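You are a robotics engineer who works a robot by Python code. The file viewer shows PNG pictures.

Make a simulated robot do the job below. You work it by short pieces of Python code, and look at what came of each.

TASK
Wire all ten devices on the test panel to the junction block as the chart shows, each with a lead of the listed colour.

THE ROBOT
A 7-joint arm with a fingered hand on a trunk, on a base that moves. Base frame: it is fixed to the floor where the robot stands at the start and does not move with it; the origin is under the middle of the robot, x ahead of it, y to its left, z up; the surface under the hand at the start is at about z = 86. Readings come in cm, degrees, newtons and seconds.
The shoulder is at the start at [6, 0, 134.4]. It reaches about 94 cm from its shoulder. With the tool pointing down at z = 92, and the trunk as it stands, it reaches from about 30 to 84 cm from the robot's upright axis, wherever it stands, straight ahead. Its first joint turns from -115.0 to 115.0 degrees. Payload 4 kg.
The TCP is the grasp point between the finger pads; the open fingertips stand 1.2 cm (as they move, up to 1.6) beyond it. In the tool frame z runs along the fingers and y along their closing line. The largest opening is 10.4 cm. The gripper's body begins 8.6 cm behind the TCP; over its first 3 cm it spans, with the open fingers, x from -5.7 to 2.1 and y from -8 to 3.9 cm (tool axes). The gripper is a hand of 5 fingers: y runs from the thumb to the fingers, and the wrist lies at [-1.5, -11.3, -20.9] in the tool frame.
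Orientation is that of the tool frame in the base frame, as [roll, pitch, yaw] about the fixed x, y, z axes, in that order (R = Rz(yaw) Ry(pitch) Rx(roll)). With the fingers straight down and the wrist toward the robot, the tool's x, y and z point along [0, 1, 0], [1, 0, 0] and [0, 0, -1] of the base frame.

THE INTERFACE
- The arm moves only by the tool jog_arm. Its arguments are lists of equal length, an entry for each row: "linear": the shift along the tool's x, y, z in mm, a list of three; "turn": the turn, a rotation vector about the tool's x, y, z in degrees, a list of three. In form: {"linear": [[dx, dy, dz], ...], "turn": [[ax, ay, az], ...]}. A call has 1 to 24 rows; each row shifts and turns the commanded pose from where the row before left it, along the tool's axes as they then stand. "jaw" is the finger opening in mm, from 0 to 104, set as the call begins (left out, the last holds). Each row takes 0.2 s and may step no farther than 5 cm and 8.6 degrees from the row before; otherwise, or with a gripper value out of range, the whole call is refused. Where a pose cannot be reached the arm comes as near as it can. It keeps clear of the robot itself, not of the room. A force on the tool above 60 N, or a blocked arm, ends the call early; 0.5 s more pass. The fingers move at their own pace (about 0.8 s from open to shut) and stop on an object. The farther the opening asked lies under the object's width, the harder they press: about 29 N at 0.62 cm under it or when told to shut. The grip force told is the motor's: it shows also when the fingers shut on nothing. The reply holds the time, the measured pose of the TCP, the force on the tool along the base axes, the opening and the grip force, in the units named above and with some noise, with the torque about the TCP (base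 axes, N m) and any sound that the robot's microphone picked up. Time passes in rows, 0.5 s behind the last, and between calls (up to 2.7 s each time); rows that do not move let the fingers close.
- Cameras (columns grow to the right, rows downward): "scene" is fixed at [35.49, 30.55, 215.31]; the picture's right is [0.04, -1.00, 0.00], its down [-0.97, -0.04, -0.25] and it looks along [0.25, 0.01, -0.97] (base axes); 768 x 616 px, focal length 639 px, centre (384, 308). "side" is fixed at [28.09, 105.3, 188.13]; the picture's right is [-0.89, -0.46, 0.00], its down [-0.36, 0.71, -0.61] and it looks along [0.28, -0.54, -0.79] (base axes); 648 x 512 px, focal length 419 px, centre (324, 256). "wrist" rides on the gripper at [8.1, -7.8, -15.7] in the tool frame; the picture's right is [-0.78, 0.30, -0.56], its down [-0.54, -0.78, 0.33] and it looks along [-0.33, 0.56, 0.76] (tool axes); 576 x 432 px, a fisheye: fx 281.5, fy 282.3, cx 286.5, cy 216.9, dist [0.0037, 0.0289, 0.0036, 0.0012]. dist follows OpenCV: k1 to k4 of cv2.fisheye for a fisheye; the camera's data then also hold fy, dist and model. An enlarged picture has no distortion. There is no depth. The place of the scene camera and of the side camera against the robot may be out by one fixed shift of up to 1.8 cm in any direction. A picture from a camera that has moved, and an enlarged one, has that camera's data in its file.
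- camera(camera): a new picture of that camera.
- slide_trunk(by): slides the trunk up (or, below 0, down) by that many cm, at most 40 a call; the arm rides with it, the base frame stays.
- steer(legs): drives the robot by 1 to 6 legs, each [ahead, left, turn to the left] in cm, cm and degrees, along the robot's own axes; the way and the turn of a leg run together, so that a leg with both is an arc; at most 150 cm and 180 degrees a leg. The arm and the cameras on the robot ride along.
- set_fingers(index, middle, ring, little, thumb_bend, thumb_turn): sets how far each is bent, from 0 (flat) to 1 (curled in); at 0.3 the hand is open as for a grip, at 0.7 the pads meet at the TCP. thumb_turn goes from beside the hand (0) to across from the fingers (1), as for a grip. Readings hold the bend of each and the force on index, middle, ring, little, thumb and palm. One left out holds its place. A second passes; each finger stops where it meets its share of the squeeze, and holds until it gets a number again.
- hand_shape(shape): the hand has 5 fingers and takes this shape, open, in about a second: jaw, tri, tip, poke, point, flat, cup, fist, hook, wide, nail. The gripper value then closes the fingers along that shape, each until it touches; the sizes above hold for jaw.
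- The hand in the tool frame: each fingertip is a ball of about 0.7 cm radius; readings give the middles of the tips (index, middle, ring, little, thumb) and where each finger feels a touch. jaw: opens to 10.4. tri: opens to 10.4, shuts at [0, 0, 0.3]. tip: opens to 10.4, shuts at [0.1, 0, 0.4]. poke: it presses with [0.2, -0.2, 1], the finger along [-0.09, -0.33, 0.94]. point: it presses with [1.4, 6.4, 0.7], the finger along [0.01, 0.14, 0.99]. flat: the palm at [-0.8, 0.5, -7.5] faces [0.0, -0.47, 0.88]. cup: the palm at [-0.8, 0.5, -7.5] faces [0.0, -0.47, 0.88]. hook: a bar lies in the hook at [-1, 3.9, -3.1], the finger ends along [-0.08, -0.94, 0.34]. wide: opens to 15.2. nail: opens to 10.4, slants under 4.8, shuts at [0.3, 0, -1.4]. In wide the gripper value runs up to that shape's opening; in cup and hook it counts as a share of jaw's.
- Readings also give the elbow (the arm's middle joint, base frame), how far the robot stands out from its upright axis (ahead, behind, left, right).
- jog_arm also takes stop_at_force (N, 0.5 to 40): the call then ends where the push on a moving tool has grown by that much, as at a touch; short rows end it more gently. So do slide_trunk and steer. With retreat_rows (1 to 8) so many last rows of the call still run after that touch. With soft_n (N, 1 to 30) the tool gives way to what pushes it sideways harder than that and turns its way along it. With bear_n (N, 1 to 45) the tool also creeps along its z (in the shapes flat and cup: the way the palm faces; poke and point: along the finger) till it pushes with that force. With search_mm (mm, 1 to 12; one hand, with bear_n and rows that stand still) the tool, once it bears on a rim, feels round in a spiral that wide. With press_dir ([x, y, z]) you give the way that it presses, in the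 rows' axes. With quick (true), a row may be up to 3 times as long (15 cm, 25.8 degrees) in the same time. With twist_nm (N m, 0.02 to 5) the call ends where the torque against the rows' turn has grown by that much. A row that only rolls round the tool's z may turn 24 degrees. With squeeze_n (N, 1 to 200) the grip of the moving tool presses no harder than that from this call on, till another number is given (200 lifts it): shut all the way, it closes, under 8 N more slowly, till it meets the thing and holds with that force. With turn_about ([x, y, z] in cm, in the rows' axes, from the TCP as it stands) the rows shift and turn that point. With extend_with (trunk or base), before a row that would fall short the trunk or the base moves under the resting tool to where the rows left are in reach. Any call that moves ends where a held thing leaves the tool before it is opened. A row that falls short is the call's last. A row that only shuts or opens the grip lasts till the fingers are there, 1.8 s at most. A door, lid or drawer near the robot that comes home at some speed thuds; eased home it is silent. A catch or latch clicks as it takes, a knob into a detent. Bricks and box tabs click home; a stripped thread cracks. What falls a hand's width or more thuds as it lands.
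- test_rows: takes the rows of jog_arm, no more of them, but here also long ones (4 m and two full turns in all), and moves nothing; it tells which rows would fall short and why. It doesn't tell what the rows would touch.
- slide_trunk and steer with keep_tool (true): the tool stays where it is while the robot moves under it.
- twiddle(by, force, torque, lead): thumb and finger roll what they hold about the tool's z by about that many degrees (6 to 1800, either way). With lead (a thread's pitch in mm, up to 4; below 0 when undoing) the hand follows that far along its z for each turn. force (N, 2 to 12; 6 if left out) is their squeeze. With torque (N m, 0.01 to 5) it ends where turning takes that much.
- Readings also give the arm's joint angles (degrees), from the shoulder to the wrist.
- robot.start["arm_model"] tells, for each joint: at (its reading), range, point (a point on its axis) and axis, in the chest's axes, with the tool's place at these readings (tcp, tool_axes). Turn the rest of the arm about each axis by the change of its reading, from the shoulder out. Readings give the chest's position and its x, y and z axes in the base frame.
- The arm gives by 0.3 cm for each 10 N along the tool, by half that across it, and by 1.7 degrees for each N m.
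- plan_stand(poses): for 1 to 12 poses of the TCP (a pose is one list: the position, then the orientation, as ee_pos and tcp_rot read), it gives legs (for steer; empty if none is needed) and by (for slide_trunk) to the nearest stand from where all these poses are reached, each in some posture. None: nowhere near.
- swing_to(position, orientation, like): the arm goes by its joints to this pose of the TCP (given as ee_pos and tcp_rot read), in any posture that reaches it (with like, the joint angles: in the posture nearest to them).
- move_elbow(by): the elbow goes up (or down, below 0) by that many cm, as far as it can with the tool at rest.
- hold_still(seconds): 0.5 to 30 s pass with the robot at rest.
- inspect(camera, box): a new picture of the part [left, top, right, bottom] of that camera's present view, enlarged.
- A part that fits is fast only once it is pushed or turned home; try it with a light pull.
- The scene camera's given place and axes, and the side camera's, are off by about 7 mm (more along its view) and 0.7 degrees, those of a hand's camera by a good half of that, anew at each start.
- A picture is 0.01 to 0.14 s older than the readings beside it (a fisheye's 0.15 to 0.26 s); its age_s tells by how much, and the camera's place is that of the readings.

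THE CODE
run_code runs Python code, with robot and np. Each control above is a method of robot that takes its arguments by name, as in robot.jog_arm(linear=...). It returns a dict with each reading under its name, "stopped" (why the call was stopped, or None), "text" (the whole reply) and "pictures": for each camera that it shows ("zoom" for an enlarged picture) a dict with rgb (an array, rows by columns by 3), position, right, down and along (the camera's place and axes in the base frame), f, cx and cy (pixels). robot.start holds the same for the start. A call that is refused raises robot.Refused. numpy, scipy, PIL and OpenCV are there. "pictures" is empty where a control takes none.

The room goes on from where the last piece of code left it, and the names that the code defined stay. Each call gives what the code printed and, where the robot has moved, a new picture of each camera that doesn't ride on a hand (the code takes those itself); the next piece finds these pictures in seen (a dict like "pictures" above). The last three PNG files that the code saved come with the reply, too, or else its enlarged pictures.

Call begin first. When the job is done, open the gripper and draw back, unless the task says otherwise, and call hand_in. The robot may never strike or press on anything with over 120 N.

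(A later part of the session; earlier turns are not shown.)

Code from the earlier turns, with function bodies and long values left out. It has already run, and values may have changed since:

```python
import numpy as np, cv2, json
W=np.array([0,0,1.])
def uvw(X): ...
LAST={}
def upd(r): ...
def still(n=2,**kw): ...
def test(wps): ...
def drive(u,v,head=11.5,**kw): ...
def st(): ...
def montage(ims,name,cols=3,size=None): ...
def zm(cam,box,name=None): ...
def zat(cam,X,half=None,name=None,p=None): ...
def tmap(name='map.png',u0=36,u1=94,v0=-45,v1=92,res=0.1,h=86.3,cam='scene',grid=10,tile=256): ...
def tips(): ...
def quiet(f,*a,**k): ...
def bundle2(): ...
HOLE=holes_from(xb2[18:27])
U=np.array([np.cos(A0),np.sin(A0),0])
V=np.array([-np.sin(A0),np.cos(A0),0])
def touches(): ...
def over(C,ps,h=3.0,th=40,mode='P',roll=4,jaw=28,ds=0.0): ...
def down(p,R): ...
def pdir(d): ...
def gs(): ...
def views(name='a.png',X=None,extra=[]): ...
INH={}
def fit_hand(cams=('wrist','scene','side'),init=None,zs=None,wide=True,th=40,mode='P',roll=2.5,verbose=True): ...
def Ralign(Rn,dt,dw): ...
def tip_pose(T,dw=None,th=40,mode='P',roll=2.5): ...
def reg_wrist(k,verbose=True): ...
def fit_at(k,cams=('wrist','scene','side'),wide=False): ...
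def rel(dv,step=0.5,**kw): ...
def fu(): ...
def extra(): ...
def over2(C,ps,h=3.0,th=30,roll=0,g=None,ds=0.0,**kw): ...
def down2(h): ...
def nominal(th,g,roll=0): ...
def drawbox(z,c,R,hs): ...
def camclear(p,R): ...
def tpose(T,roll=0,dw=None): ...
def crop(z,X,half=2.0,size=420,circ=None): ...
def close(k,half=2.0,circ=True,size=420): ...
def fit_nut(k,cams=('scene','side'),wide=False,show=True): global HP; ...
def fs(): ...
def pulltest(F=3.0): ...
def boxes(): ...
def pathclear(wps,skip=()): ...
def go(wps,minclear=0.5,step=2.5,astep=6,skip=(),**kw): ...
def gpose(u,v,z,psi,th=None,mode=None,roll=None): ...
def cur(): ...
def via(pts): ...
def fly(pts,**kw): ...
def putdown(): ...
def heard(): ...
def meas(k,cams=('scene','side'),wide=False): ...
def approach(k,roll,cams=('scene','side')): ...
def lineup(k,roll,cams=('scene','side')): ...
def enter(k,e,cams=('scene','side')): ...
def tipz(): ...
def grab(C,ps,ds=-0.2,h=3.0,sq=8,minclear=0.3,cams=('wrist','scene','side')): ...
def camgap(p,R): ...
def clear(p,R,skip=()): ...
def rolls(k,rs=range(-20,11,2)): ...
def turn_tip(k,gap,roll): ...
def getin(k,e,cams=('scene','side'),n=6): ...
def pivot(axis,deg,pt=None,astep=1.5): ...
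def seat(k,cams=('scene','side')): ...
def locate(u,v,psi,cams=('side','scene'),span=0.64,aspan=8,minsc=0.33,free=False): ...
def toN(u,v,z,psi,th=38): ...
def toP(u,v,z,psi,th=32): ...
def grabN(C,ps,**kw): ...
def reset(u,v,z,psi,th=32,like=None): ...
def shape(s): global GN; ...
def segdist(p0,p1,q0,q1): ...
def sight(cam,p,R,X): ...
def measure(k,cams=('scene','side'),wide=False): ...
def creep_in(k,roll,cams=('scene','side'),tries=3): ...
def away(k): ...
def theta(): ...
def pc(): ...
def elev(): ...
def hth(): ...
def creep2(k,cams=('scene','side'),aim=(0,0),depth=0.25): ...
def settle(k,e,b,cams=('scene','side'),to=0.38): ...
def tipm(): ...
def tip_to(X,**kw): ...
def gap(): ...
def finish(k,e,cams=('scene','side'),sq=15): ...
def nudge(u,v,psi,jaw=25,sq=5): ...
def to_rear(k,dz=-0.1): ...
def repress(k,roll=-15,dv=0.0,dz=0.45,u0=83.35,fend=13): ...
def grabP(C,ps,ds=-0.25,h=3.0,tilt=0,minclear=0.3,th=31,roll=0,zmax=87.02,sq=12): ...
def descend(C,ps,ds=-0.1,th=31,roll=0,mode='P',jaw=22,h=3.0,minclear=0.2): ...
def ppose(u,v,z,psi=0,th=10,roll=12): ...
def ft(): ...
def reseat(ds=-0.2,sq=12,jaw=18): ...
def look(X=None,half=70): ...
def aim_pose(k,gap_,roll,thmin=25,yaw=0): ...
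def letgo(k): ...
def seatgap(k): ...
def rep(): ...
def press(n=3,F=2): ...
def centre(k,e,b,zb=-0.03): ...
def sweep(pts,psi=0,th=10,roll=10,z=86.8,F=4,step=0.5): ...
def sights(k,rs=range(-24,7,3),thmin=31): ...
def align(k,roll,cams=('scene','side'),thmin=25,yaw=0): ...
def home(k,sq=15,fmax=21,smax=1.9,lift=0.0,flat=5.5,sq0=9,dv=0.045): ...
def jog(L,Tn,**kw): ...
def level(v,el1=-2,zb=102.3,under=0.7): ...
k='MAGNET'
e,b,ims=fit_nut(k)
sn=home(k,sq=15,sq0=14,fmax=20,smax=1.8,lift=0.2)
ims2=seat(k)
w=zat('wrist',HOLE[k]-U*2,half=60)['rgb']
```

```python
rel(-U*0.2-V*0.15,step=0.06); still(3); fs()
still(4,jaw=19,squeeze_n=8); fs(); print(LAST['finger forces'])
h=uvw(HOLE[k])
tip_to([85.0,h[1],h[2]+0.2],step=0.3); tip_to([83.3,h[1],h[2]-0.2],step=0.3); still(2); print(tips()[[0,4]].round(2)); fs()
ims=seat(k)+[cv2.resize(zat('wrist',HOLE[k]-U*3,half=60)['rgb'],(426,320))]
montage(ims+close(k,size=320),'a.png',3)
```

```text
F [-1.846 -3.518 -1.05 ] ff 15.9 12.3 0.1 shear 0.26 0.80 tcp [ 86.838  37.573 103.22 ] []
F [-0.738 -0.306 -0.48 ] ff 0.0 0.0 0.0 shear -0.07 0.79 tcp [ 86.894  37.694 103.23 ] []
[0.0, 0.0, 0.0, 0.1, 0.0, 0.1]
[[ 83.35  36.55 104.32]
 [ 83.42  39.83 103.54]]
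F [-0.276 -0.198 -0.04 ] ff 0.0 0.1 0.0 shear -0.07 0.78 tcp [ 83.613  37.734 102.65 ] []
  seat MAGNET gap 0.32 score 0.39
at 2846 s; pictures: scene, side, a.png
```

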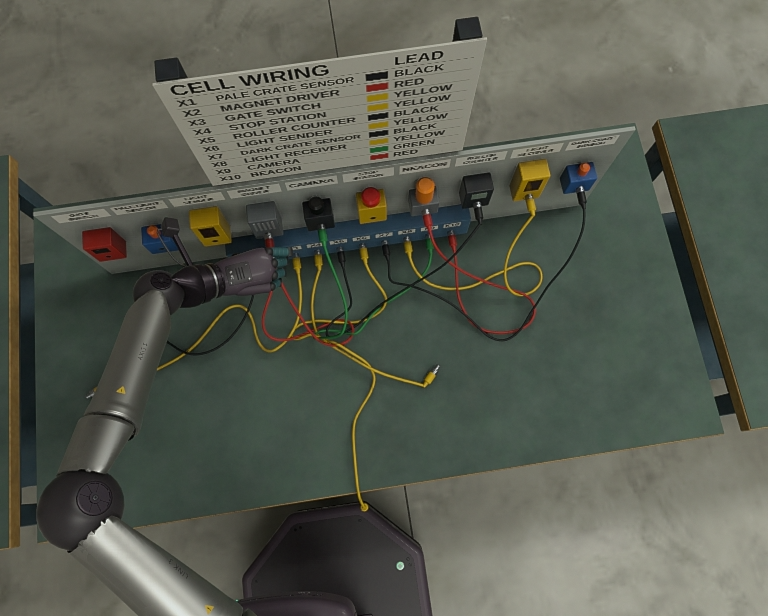

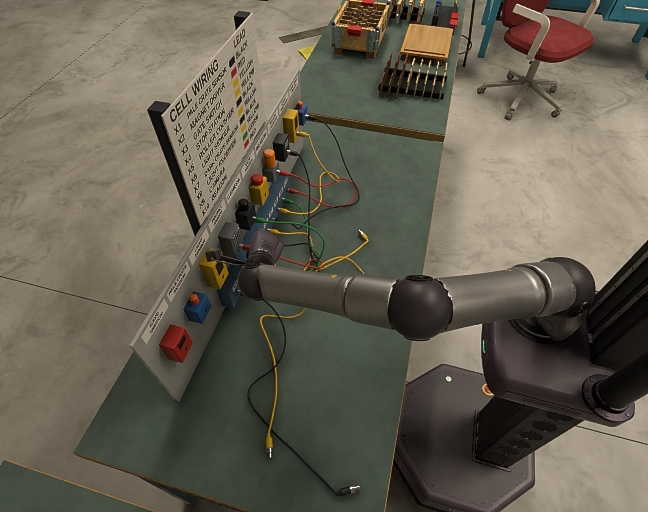

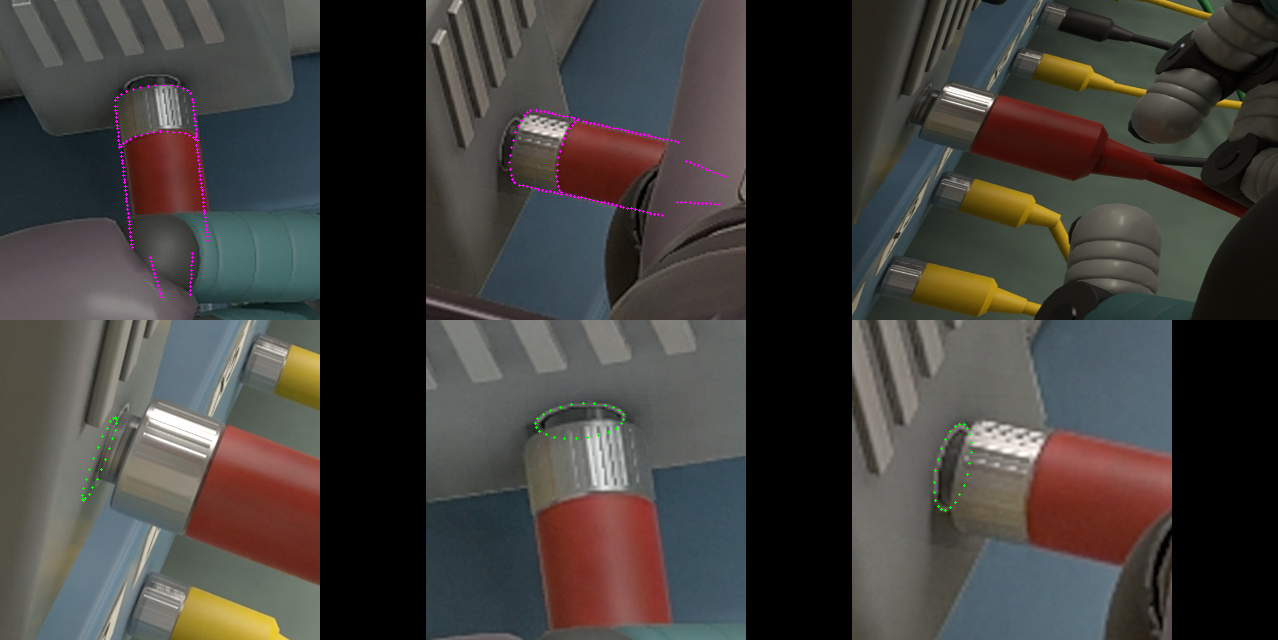

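```python
tip_to([83.5,h[1]-0.08,h[2]-0.15],step=0.1); still(6,jaw=0,squeeze_n=7); fs(); print(tips()[[0,4]].round(2),gap())
sn=home(k,sq=11,sq0=8,smax=1.3,fmax=19,lift=0.1); print('snap',sn,tipm())
ims2=seat(k)
w=zat('wrist',HOLE[k]-U*2,half=60)['rgb']
montage([cv2.resize(w,(426,320))]+ims2+close(k,size=320),'a.png',3)
```

```text
F [-1.822 -0.509  0.19 ] ff 5.0 0.1 0.0 shear 0.26 0.33 tcp [ 83.49   37.484 102.74 ] []
[[ 83.55  37.71 104.34]
 [ 83.29  38.77 104.  ]] 1.1424972647669667
  [sound] heard: snap
   ['heard: snap'] at 0.60
  push -3.9/-0.7/0.1(0.94) -5.8/-0.2/-0.1(0.94) -9.2/-0.5/-0.2(0.94) -10.6/-0.5/-0.2(0.80)
F [-10.567  -0.518  -0.18 ] ff 10.0 0.0 0.0 shear 0.10 0.19 tcp [ 83.863  37.559 102.65 ] ['heard: snap']
snap True [ 83.614  38.229 104.065]
  seat MAGNET gap 0.16 score 0.38
at 2856 s; pictures: scene, side, a.png
```

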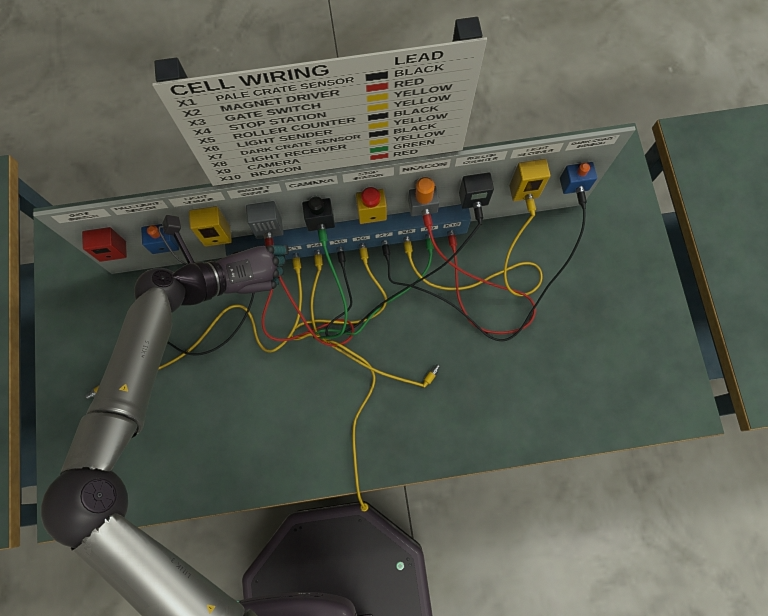

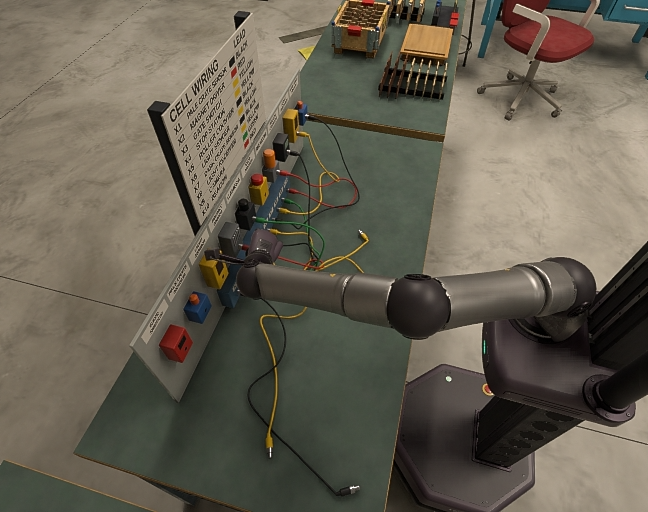

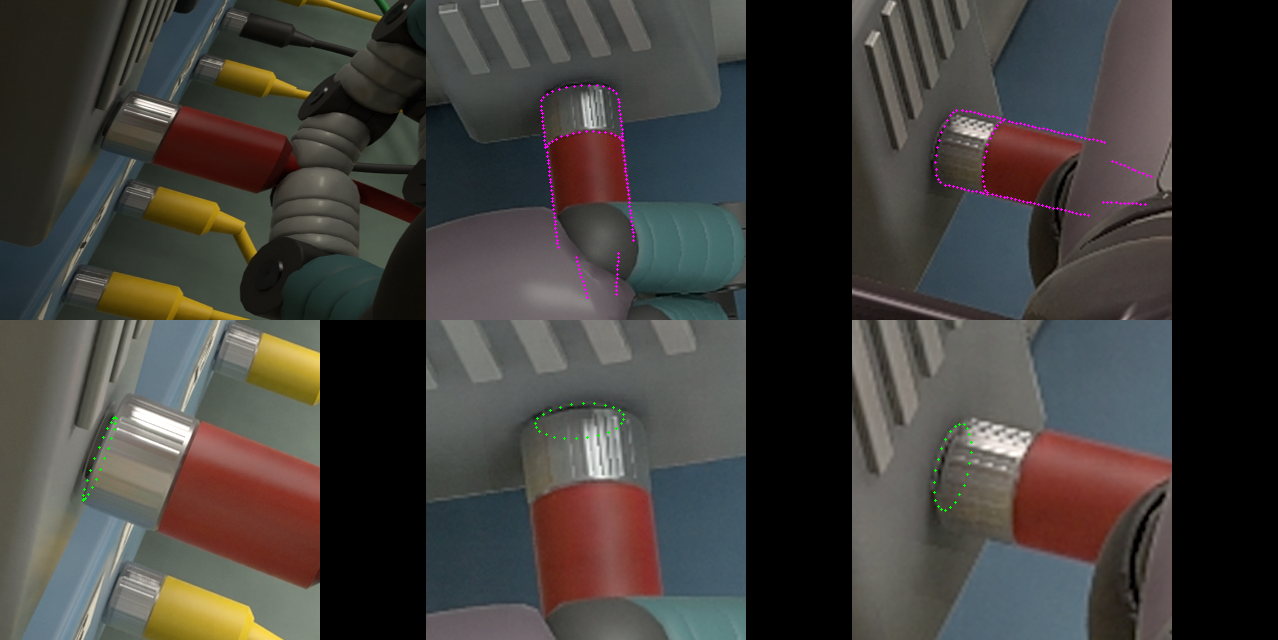

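```python
for i in range(4):
    rel(U*0.13+V*0.03,step=0.05); still(3); fs()
    if fu()[0]<-16: break
seatgap(k)
rel(-U*0.55-V*0.08,step=0.12); still(2); fs(); away(k); g_,ims=seatgap(k)
fly([(68,48,110,30),(58,66,110,90)],step=2.5); st()
m=tmap('a.png',30,92,0,70,0.05)
```

```text
F [-11.531  -1.073   0.07 ] ff 10.5 0.0 0.1 shear 0.10 0.19 tcp [ 84.035  37.503 102.68 ] []
F [-14.801  -0.934  -0.53 ] ff 13.9 0.0 0.0 shear 0.10 0.19 tcp [ 84.043  37.491 102.73 ] []
F [-17.612  -1.779  -0.6  ] ff 16.4 0.0 0.1 shear 0.10 0.19 tcp [ 84.047  37.511 102.75 ] []
  seat MAGNET gap -0.00 score 0.35
F [-7.493 -1.157 -0.18 ] ff 7.1 0.1 0.1 shear 0.10 0.19 tcp [ 84.045  37.501 102.64 ] []
  seat MAGNET gap 0.02 score 0.38
tcp [ 58.134  66.663 108.77 ] rot [179.6, -31.2, 102.1] q [-50.3, 20.1, -30.7, 123.1, -64.2, -19.3, 105.7] F [0.1, 0.4, 0.0] w 2.7 base (array([10.045, 42.178]), 10.8) elb [ 24.011  50.926 152.62 ]
at 2872 s; pictures: scene, side, a.png
```

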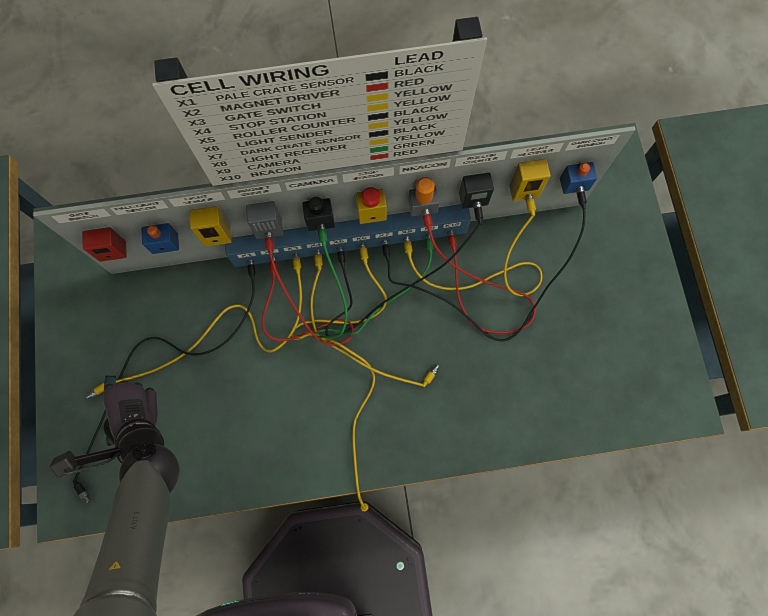

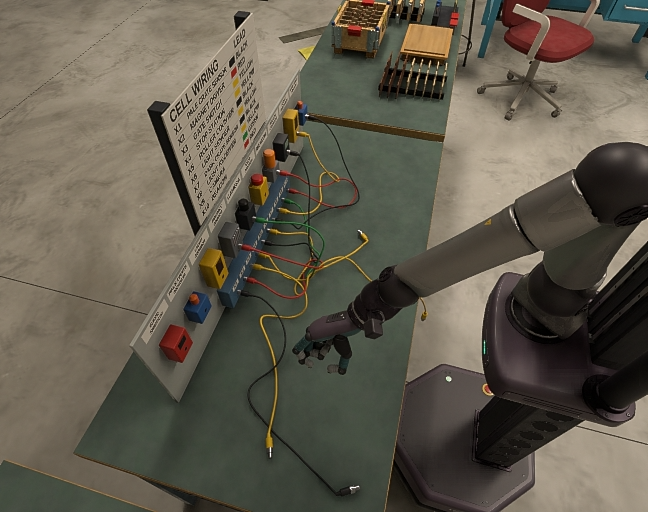

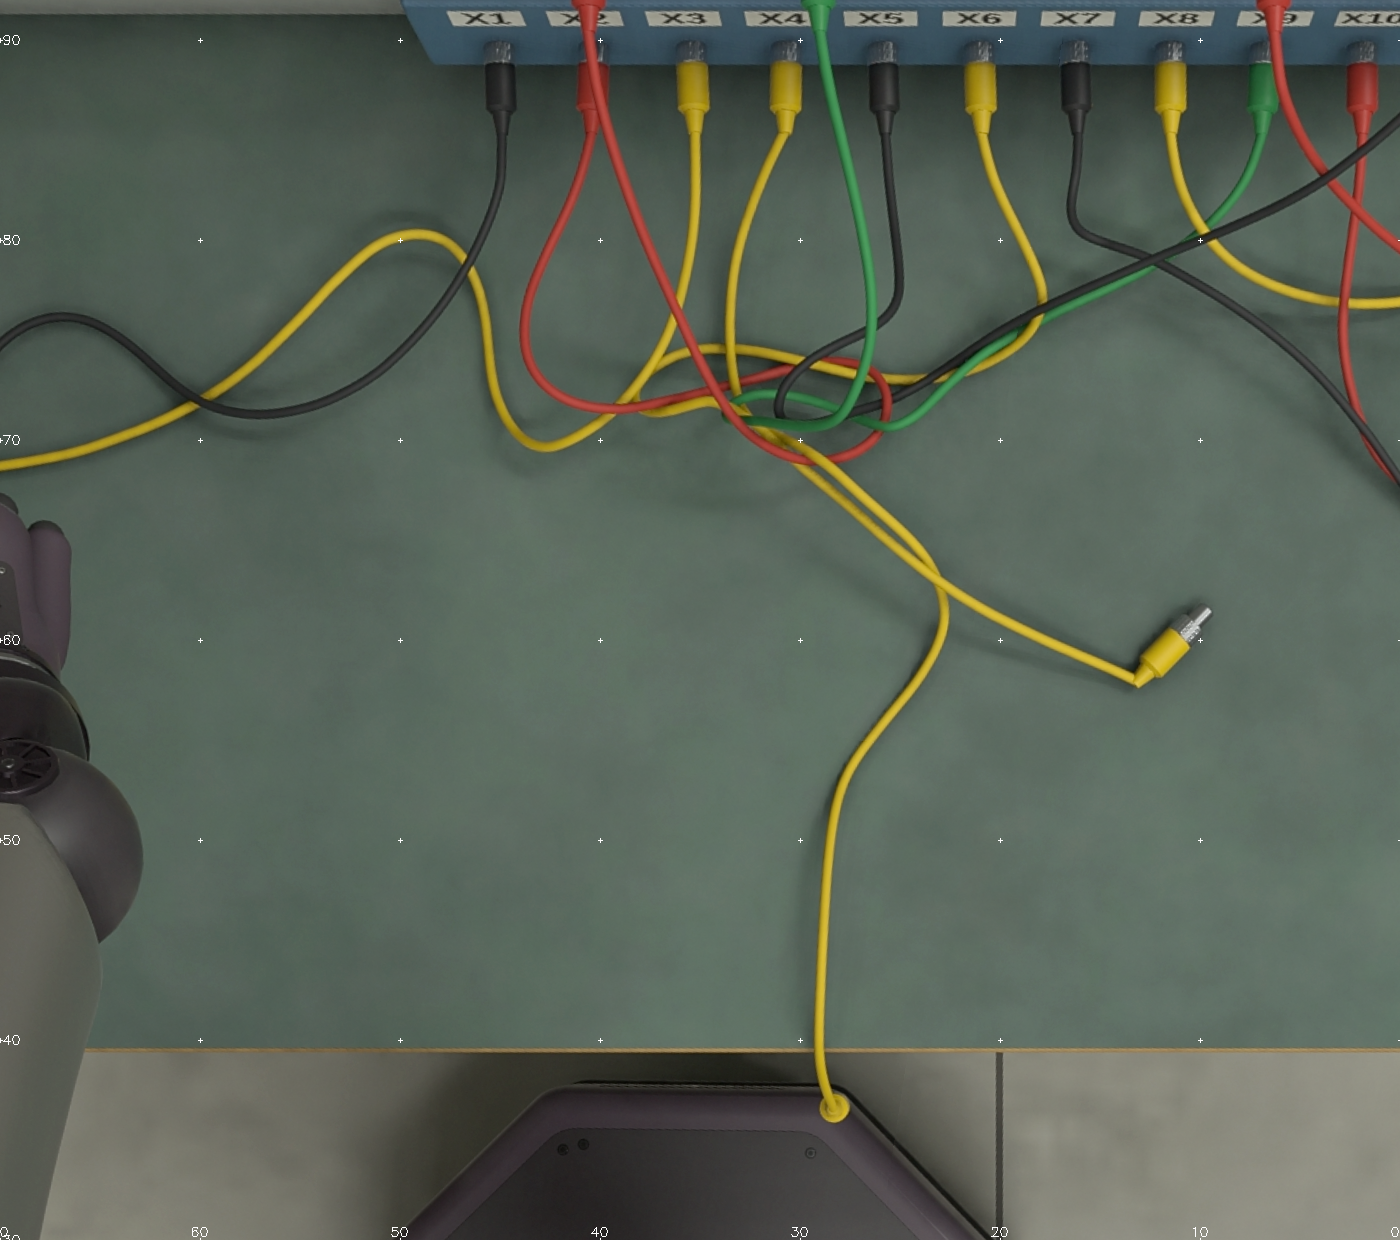

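```python
C,ps,ims0=locate(59.6,11.7,-43,free=True)
still(3,jaw=24,squeeze_n=8)
fly([(62,50,112,30)],step=2.5); drive(10,22); st()
print(test(via([(60,20,108,-10),(59.5,11.7,96,ps),(59.5,11.7,87,ps)]))[:200])
montage(ims0,'a.png',2)
```

```text
plug [59.239 11.884 86.65 ] psi -44.7 el -3.0 score 0.58
tcp [ 62.431  29.844 110.62 ] rot [-179.4, -30.5, 41.6] q [-80.4, 31.1, -69.0, 122.8, -20.6, 11.8, 112.2] F [-0.6, -0.2, 0.6] w 2.29 base (array([10.567, 21.814]), 10.8) elb [ 19.409  39.514 149.67 ]
every row is in reach
fingertips at the last pose, as now bent (base frame): [[54.8, 22.2, 87.0], [53.8, 25.6, 89.3], [52.5, 26.8, 89.1], [51.5, 27.6, 89.1], [56.9, 25.5, 87.1]]
at 2877 s; pictures: scene, side, a.png
```

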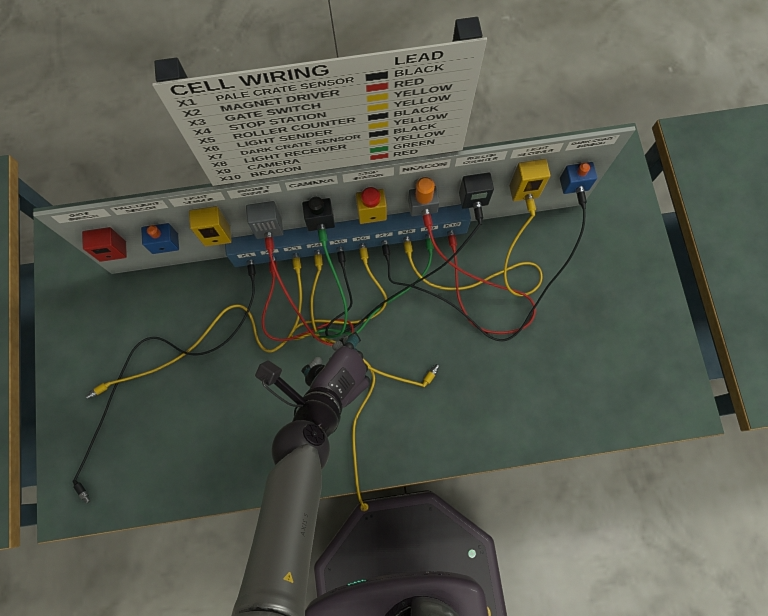

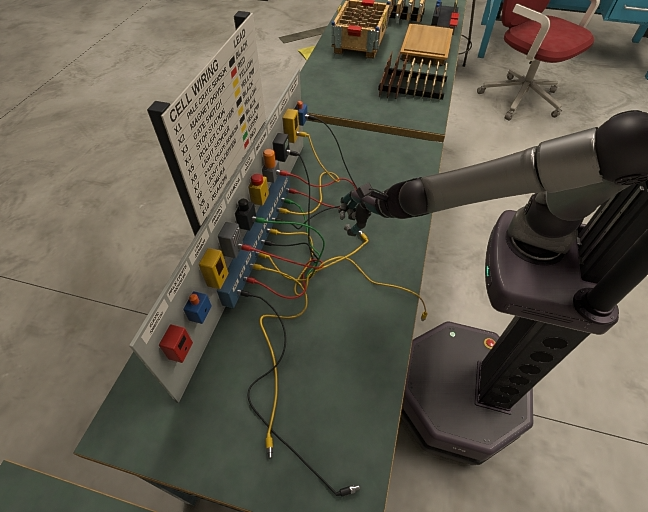

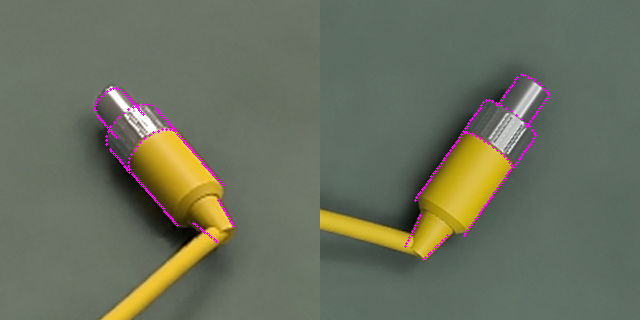

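```python
fly([(59,18,106,-10),(59.2,11.9,96,ps)],step=2.5)
ims=grabP(C,ps,ds=-0.15,th=31,roll=0); montage(ims,'a.png',3); st()
```

```text
pressed z 86.88 86.88 [0.0, 0.0, 0.1, 0.1, 2.6, 0.0] 1 off [-0.14 -0.05]
closed z 86.81 86.85 gap 2.59 [9.5, 0.0, 0.0, 0.0, 7.4, 0.0]
lifted gap 2.53 [5.7, 0.1, 0.1, 0.0, 5.6, 0.0] [-0.1 -0.   0. ]
plug axis above tips 0.29 psi -45.5 el -7.7 [0.46, 0.33, 0.06] theta 38.6
tcp [59.535 11.612 87.02 ] rot [-179.9, -30.9, -33.0] q [-47.4, 77.8, -50.4, 98.7, 14.6, 40.8, 150.8] F [0.4, -0.4, -0.4] w 0.86 base (array([10.555, 21.807]), 10.8) elb [ 39.504  46.598 127.1  ]
at 2891 s; pictures: scene, side, a.png
```

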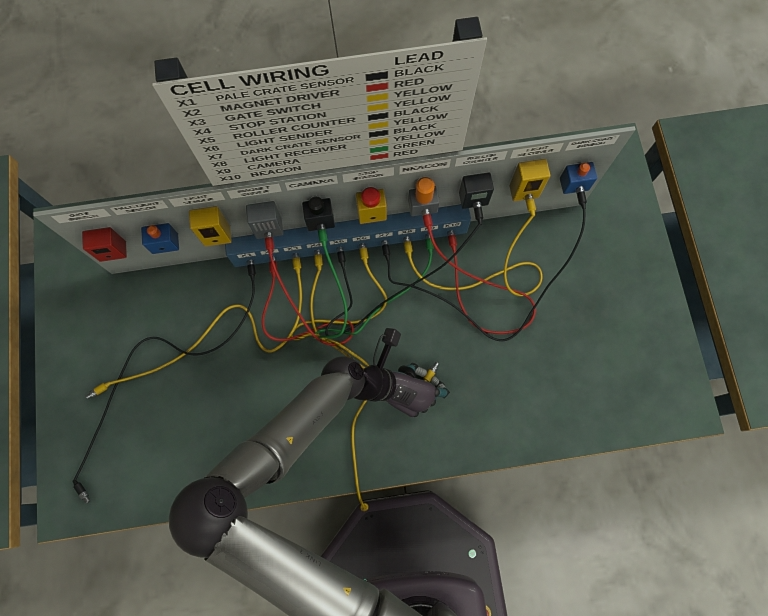

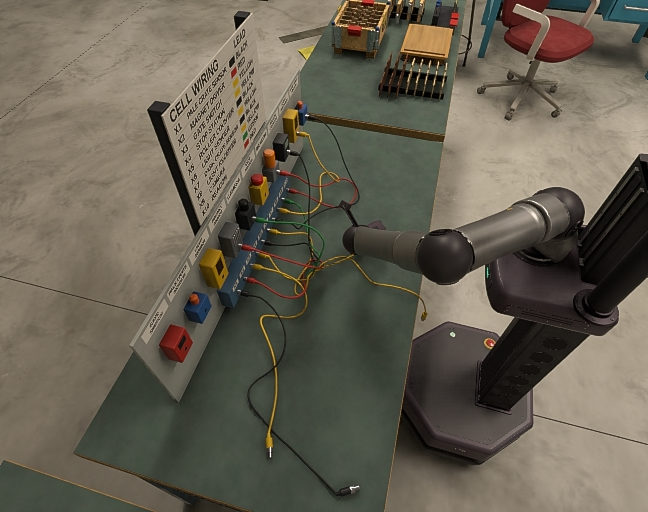

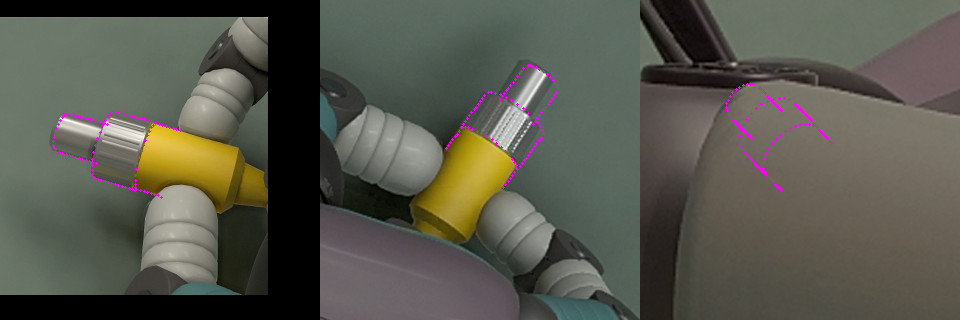

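```python
k='LSEND'
still(3,jaw=0,squeeze_n=15); rep()
for i in range(1,6):
    fly([(59.2-1.0*i,11.9-1.6*i,90.5,-50)],step=0.6,astep=3); still(4); rep()
    if gap()<2.25 or np.linalg.norm(fu())>1.7: break
z1=zm('side',[240,205,390,323]); z2=zm('scene',[240,250,480,442])
montage([cv2.resize(z1['rgb'],(900,712)),cv2.resize(z2['rgb'],(890,712))],'a.png',2)
```

```text
[59.2 12.  88.4] [-0.  -0.3 -0.1] 6.1 6.1 2.53
[58.1 10.1 90.5] [ 0.   0.2 -0. ] 6.1 6.3 2.53
[57.2  8.8 90.6] [ 0.5  0.5 -0.1] 6.8 7.4 2.57
[56.2  7.2 90.3] [ 0.6  0.6 -0.2] 6.8 7.5 2.57
[55.2  5.4 90.8] [ 0.4  0.7 -0.3] 7.1 8.1 2.62
[54.2  3.9 90.4] [ 0.6  0.8 -0. ] 7.1 8.0 2.62
at 2903 s; pictures: scene, side, a.png
```

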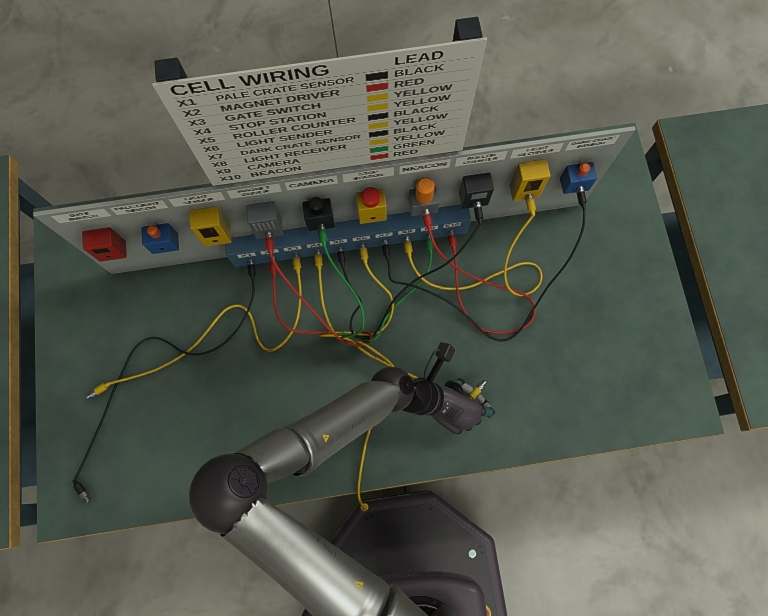

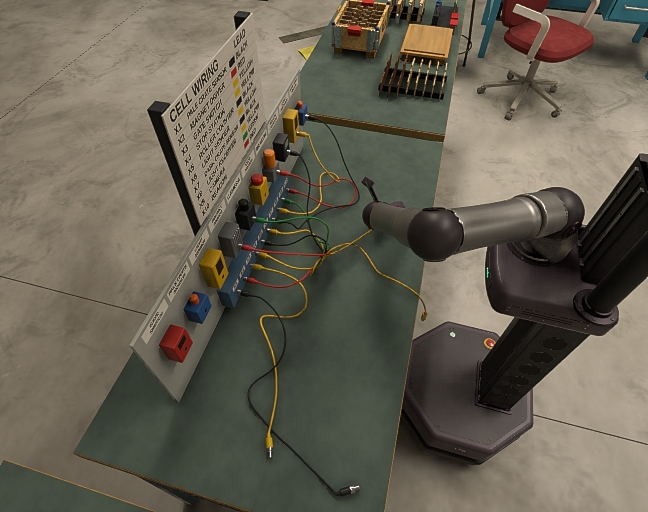

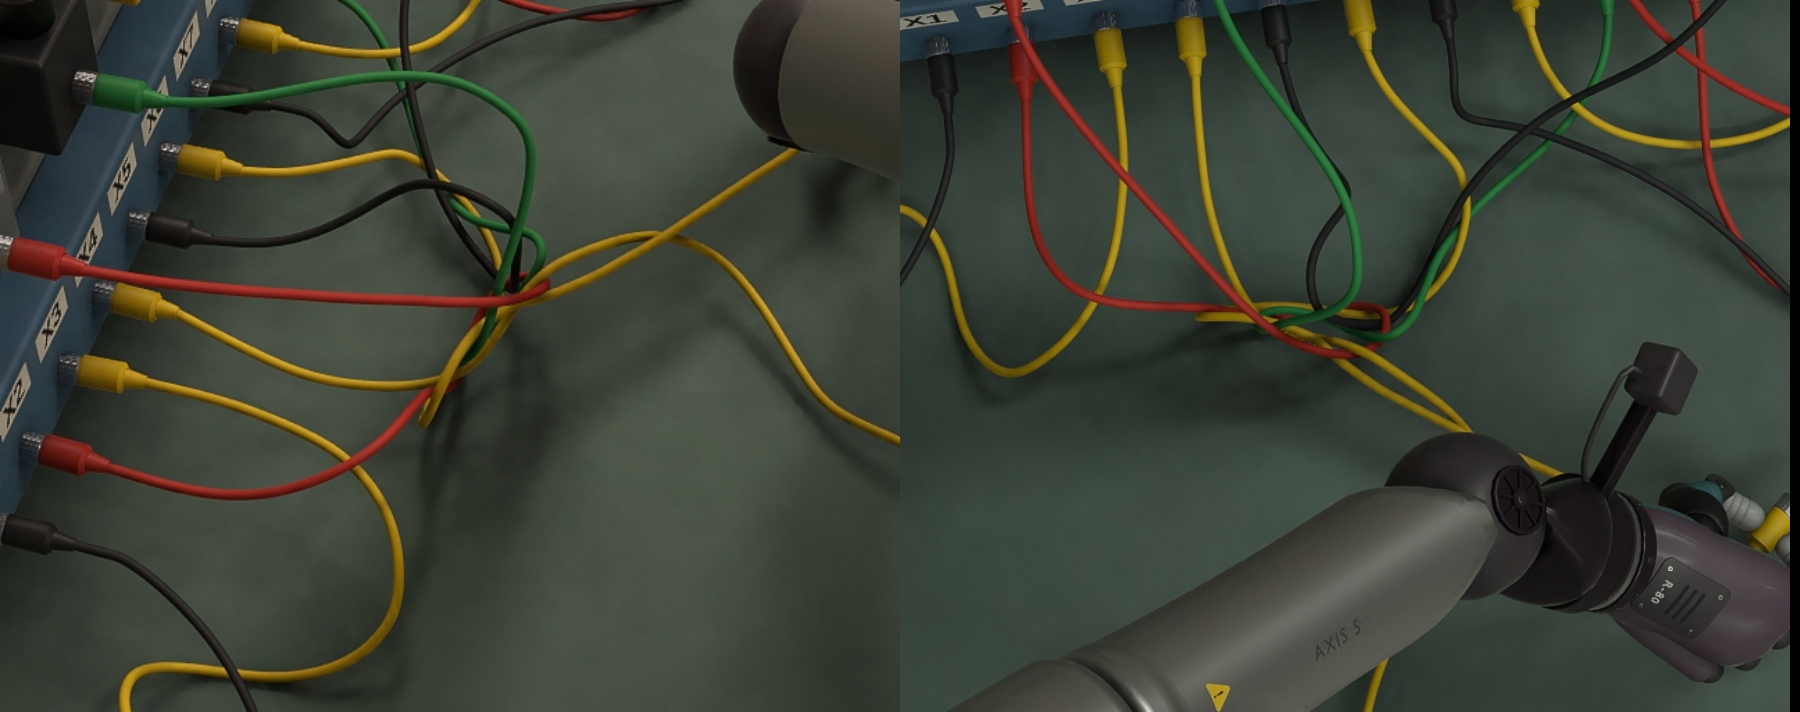

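```python
for p_ in [(56,12,95,-40),(55,22,99,-20),(55,32,101,0)]:
    fly([p_],step=1.0,astep=4); still(3); rep()
drive(10,50,keep_tool=True); rep()
for p_ in [(58,42,102,15),(63,48,103,20),(68,50,104,15)]:
    fly([p_],step=1.0,astep=4); still(3); rep()
    if gap()<2.25 or np.linalg.norm(fu())>2.2: break
z1=zm('side',[240,205,390,323]); z2=zm('scene',[200,230,440,422])
montage([cv2.resize(z1['rgb'],(900,712)),cv2.resize(z2['rgb'],(890,712))],'a.png',2)
```

```text
[56.  11.9 94.7] [ 0.  -0.2 -0.3] 7.0 6.8 2.53
[55.  22.  99.4] [-0.3  0.2 -0.3] 7.0 7.1 2.53
[ 55.1  32.  100.9] [ 0.2 -0.  -0.7] 6.9 6.9 2.53
[ 55.1  31.2 100.9] [ 0.2 -0.4  0. ] 6.9 6.9 2.53
[ 57.9  42.  102. ] [-0.2  0.1 -0.1] 7.0 6.8 2.53
[ 63.2  48.  102.9] [ 0.  -0.1 -0.3] 6.8 6.9 2.53
[ 67.9  50.  104. ] [-0.4 -0.1 -0.2] 6.9 7.0 2.53
at 2928 s; pictures: scene, side, a.png
```

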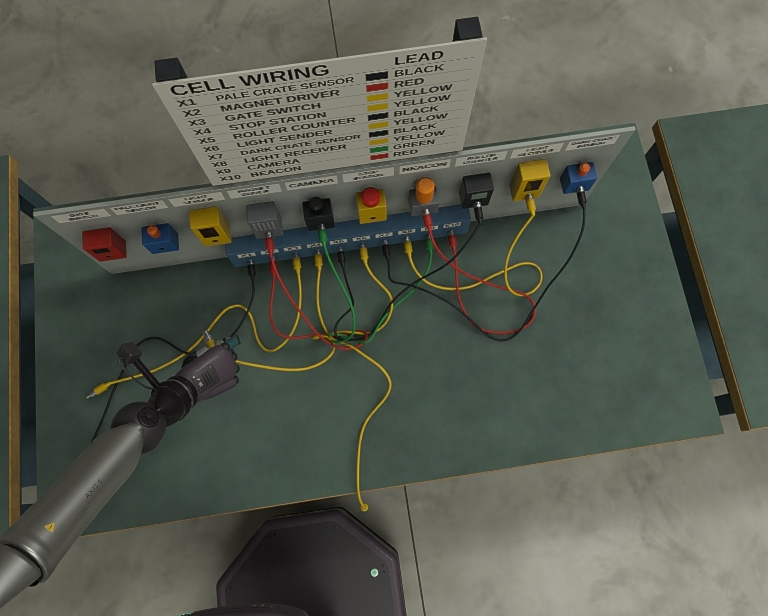

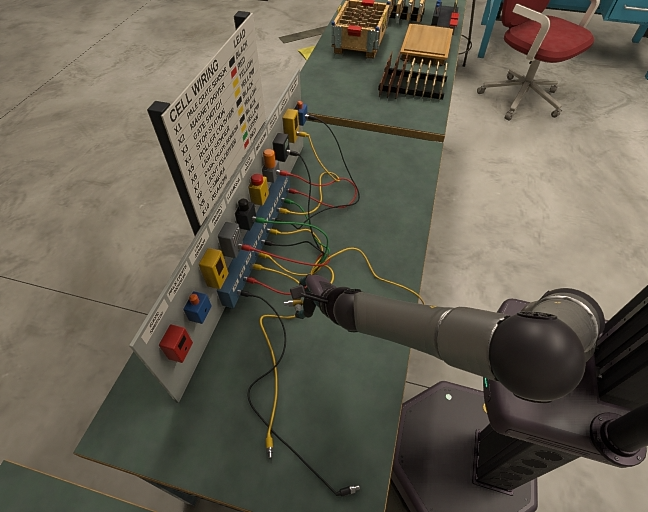

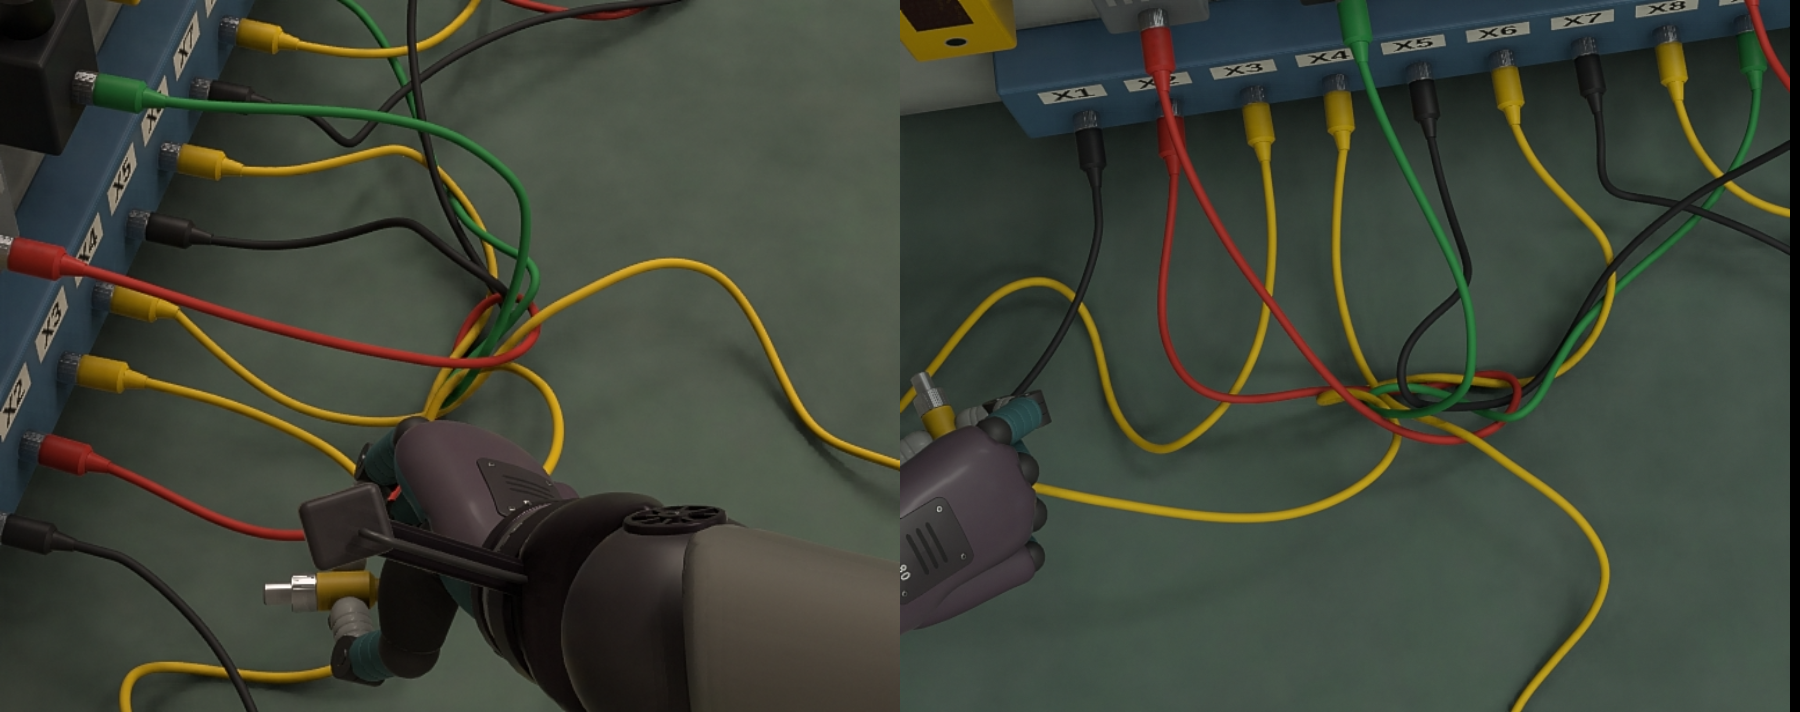

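```python
for p_ in [(73,53,104,15),(77,55,104.3,10),(81,55,104.3,5)]:
    fly([p_],step=0.8,astep=4); still(3); rep()
    if gap()<2.25 or np.linalg.norm(fu())>2.0: break
fly([(79.5,48,104.2,0)],step=0.8,astep=4); still(3); rep(); st()
ims=fit_hand(('wrist','scene','side'),init=(INH['c'],INH['d']),wide=True); print(theta(),pc(),tipm()); print(rolls(k,range(-24,11,3))); sights(k,thmin=25)
montage(ims,'a.png',3)
```

```text
[ 72.9  53.  103.8] [ 0.2 -0.  -0.4] 6.9 6.7 2.53
[ 77.1  54.9 104.4] [-0.  -0.4 -0.4] 6.5 6.3 2.5
[ 80.9  55.1 104.3] [-0.1 -0.1 -0.2] 6.7 6.3 2.38
[ 79.6  47.9 104.2] [ 0.1  0.1 -0.3] 6.5 6.5 2.38
tcp [ 80.097  47.832 102.88 ] rot [179.9, -30.9, 12.1] q [-40.6, 59.6, -48.3, 81.2, -6.9, 32.8, 122.2] F [0.0, 0.8, 0.4] w 0.88 base (array([ 9.644, 49.279]), 10.9) elb [ 38.808  68.673 137.3  ]
in hand c [ 0.433 -0.31  -1.114] d [ 0.84  -0.019  0.542] tip [ 83.072  48.219 103.951] psi 1.4 el -1.9 [0.58, 0.67, 0.39]
32.830637149996065 [ 79.895  48.142 104.058] [ 79.635  47.957 104.177]
[(-24, 4.8, 1.0), (-21, 4.83, 1.0), (-18, 4.93, 1.0), (-15, 5.1, 1.0), (-12, 5.29, 1.0), (-9, 5.48, 1.0), (-6, 5.67, 1.0), (-3, 5.87, 1.0), (0, 6.06, 1.0), (3, 6.26, 1.0), (6, 6.46, 1.0), (9, 6.53, 1.0)]
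-24 2.9 3.8 | -21 2.9 3.5 | -18 2.8 3.3 | -15 2.6 3.1 | -12 2.0 2.9 | -9 1.1 2.8 | -6 0.2 2.6 | -3 -0.6 2.6 | 0 -0.2 2.5 | 3 0.7 2.5 | 6 1.3 2.5 |
at 2939 s; pictures: scene, side, a.png
```

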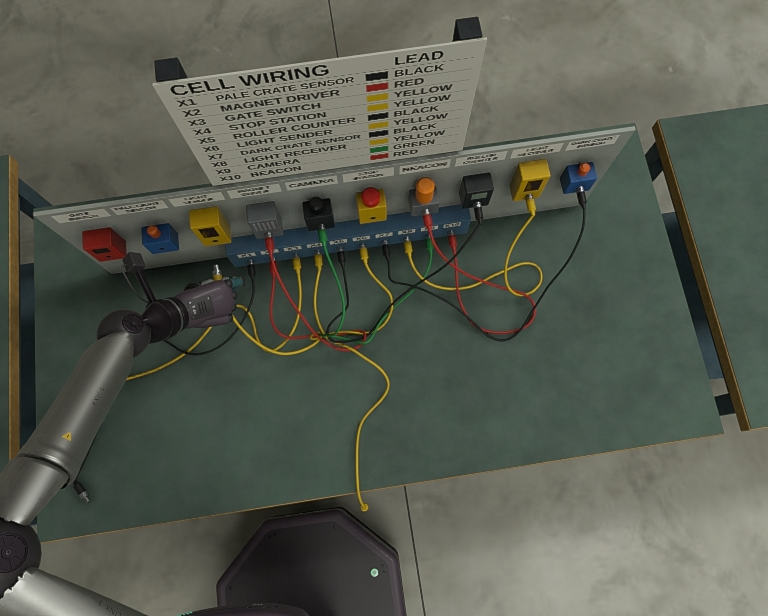

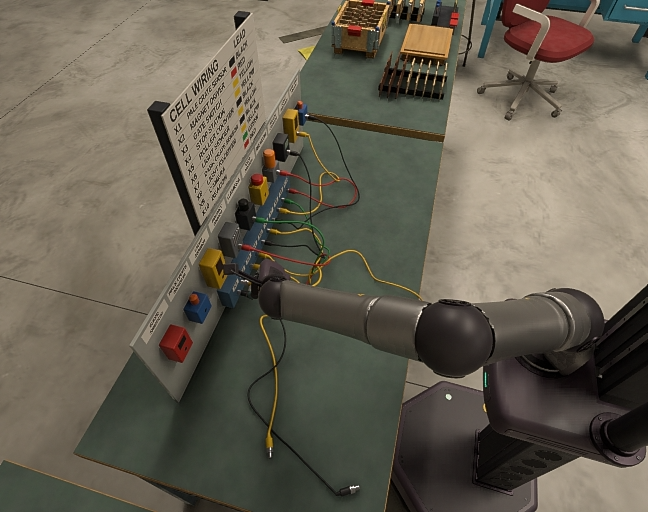

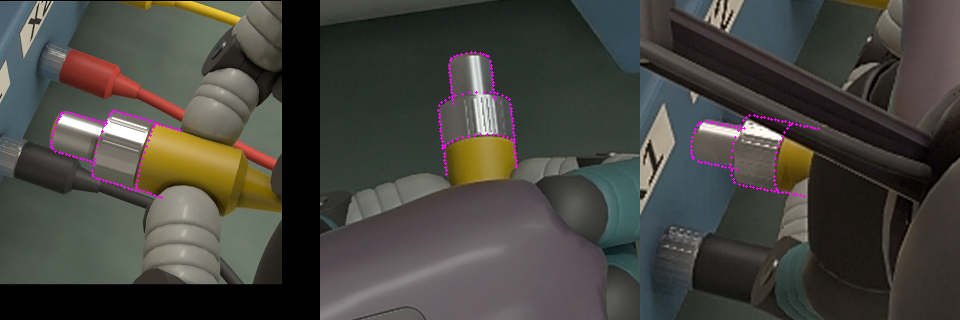

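```python
ims=align(k,-14,thmin=22,yaw=0); rep()
e,b,f,ims=creep2(k,aim=(0,-0.07)); rep(); montage(ims+close(k,size=320),'b.png',3)
```

```text
final (1.3, 'thT', 'LSEND')
  tip-hole [-2.59  0.23 -0.1 ] dir 3.8 -1.2 [0.52, 0.51]
  theta 33.2 gap 2.51 [-0.7  0.3 -0.4]
  tip-hole [-1.55  0.22  0.05] dir 4.5 2.6 [0.35, 0.45]
  theta 29.2 hand 33.8
  tip-hole [-1.4  -0.22 -0.1 ] dir -4.6 -2.2 [0.42, 0.42]
  theta 32.6 hand 30.3
[ 83.   47.9 104.3] [0.2 0.6 0. ] 6.9 6.8 2.52
  tip-hole [-1.4  -0.22 -0.1 ] dir -4.5 -2.2 [0.42, 0.42]
  tip-hole [-0.89 -0.11  0.17] dir -8.1 -0.5 [0.48, 0.44]
  tip-hole [-0.56  0.07 -0.23] dir -4.9 -2.6 [0.5, 0.39]
  tip-hole [-0.35  0.05 -0.11] dir -4.7 -2.9 [0.51, 0.4]
  tip-hole [-0.04  0.03  0.26] dir -2.1 3.9 [0.44, 0.43]
  tip-hole [ 0.02 -0.    0.15] dir -2.9 7.1 [0.43, 0.44]
  tip-hole [ 0.11  0.1  -0.09] dir -1.2 7.6 [0.4, 0.37]
 F [-0.8 -0.   0. ] tip-hole [-0.04   0.019 -0.629] body [ 0.177 -0.3  ] dir -2.9 -5.9 -5.9 [0.5, 0.38]
[ 84.4  48.1 103.9] [-0.8 -0.   0. ] 7.1 7.0 2.44
at 2955 s; pictures: scene, side, b.png
```

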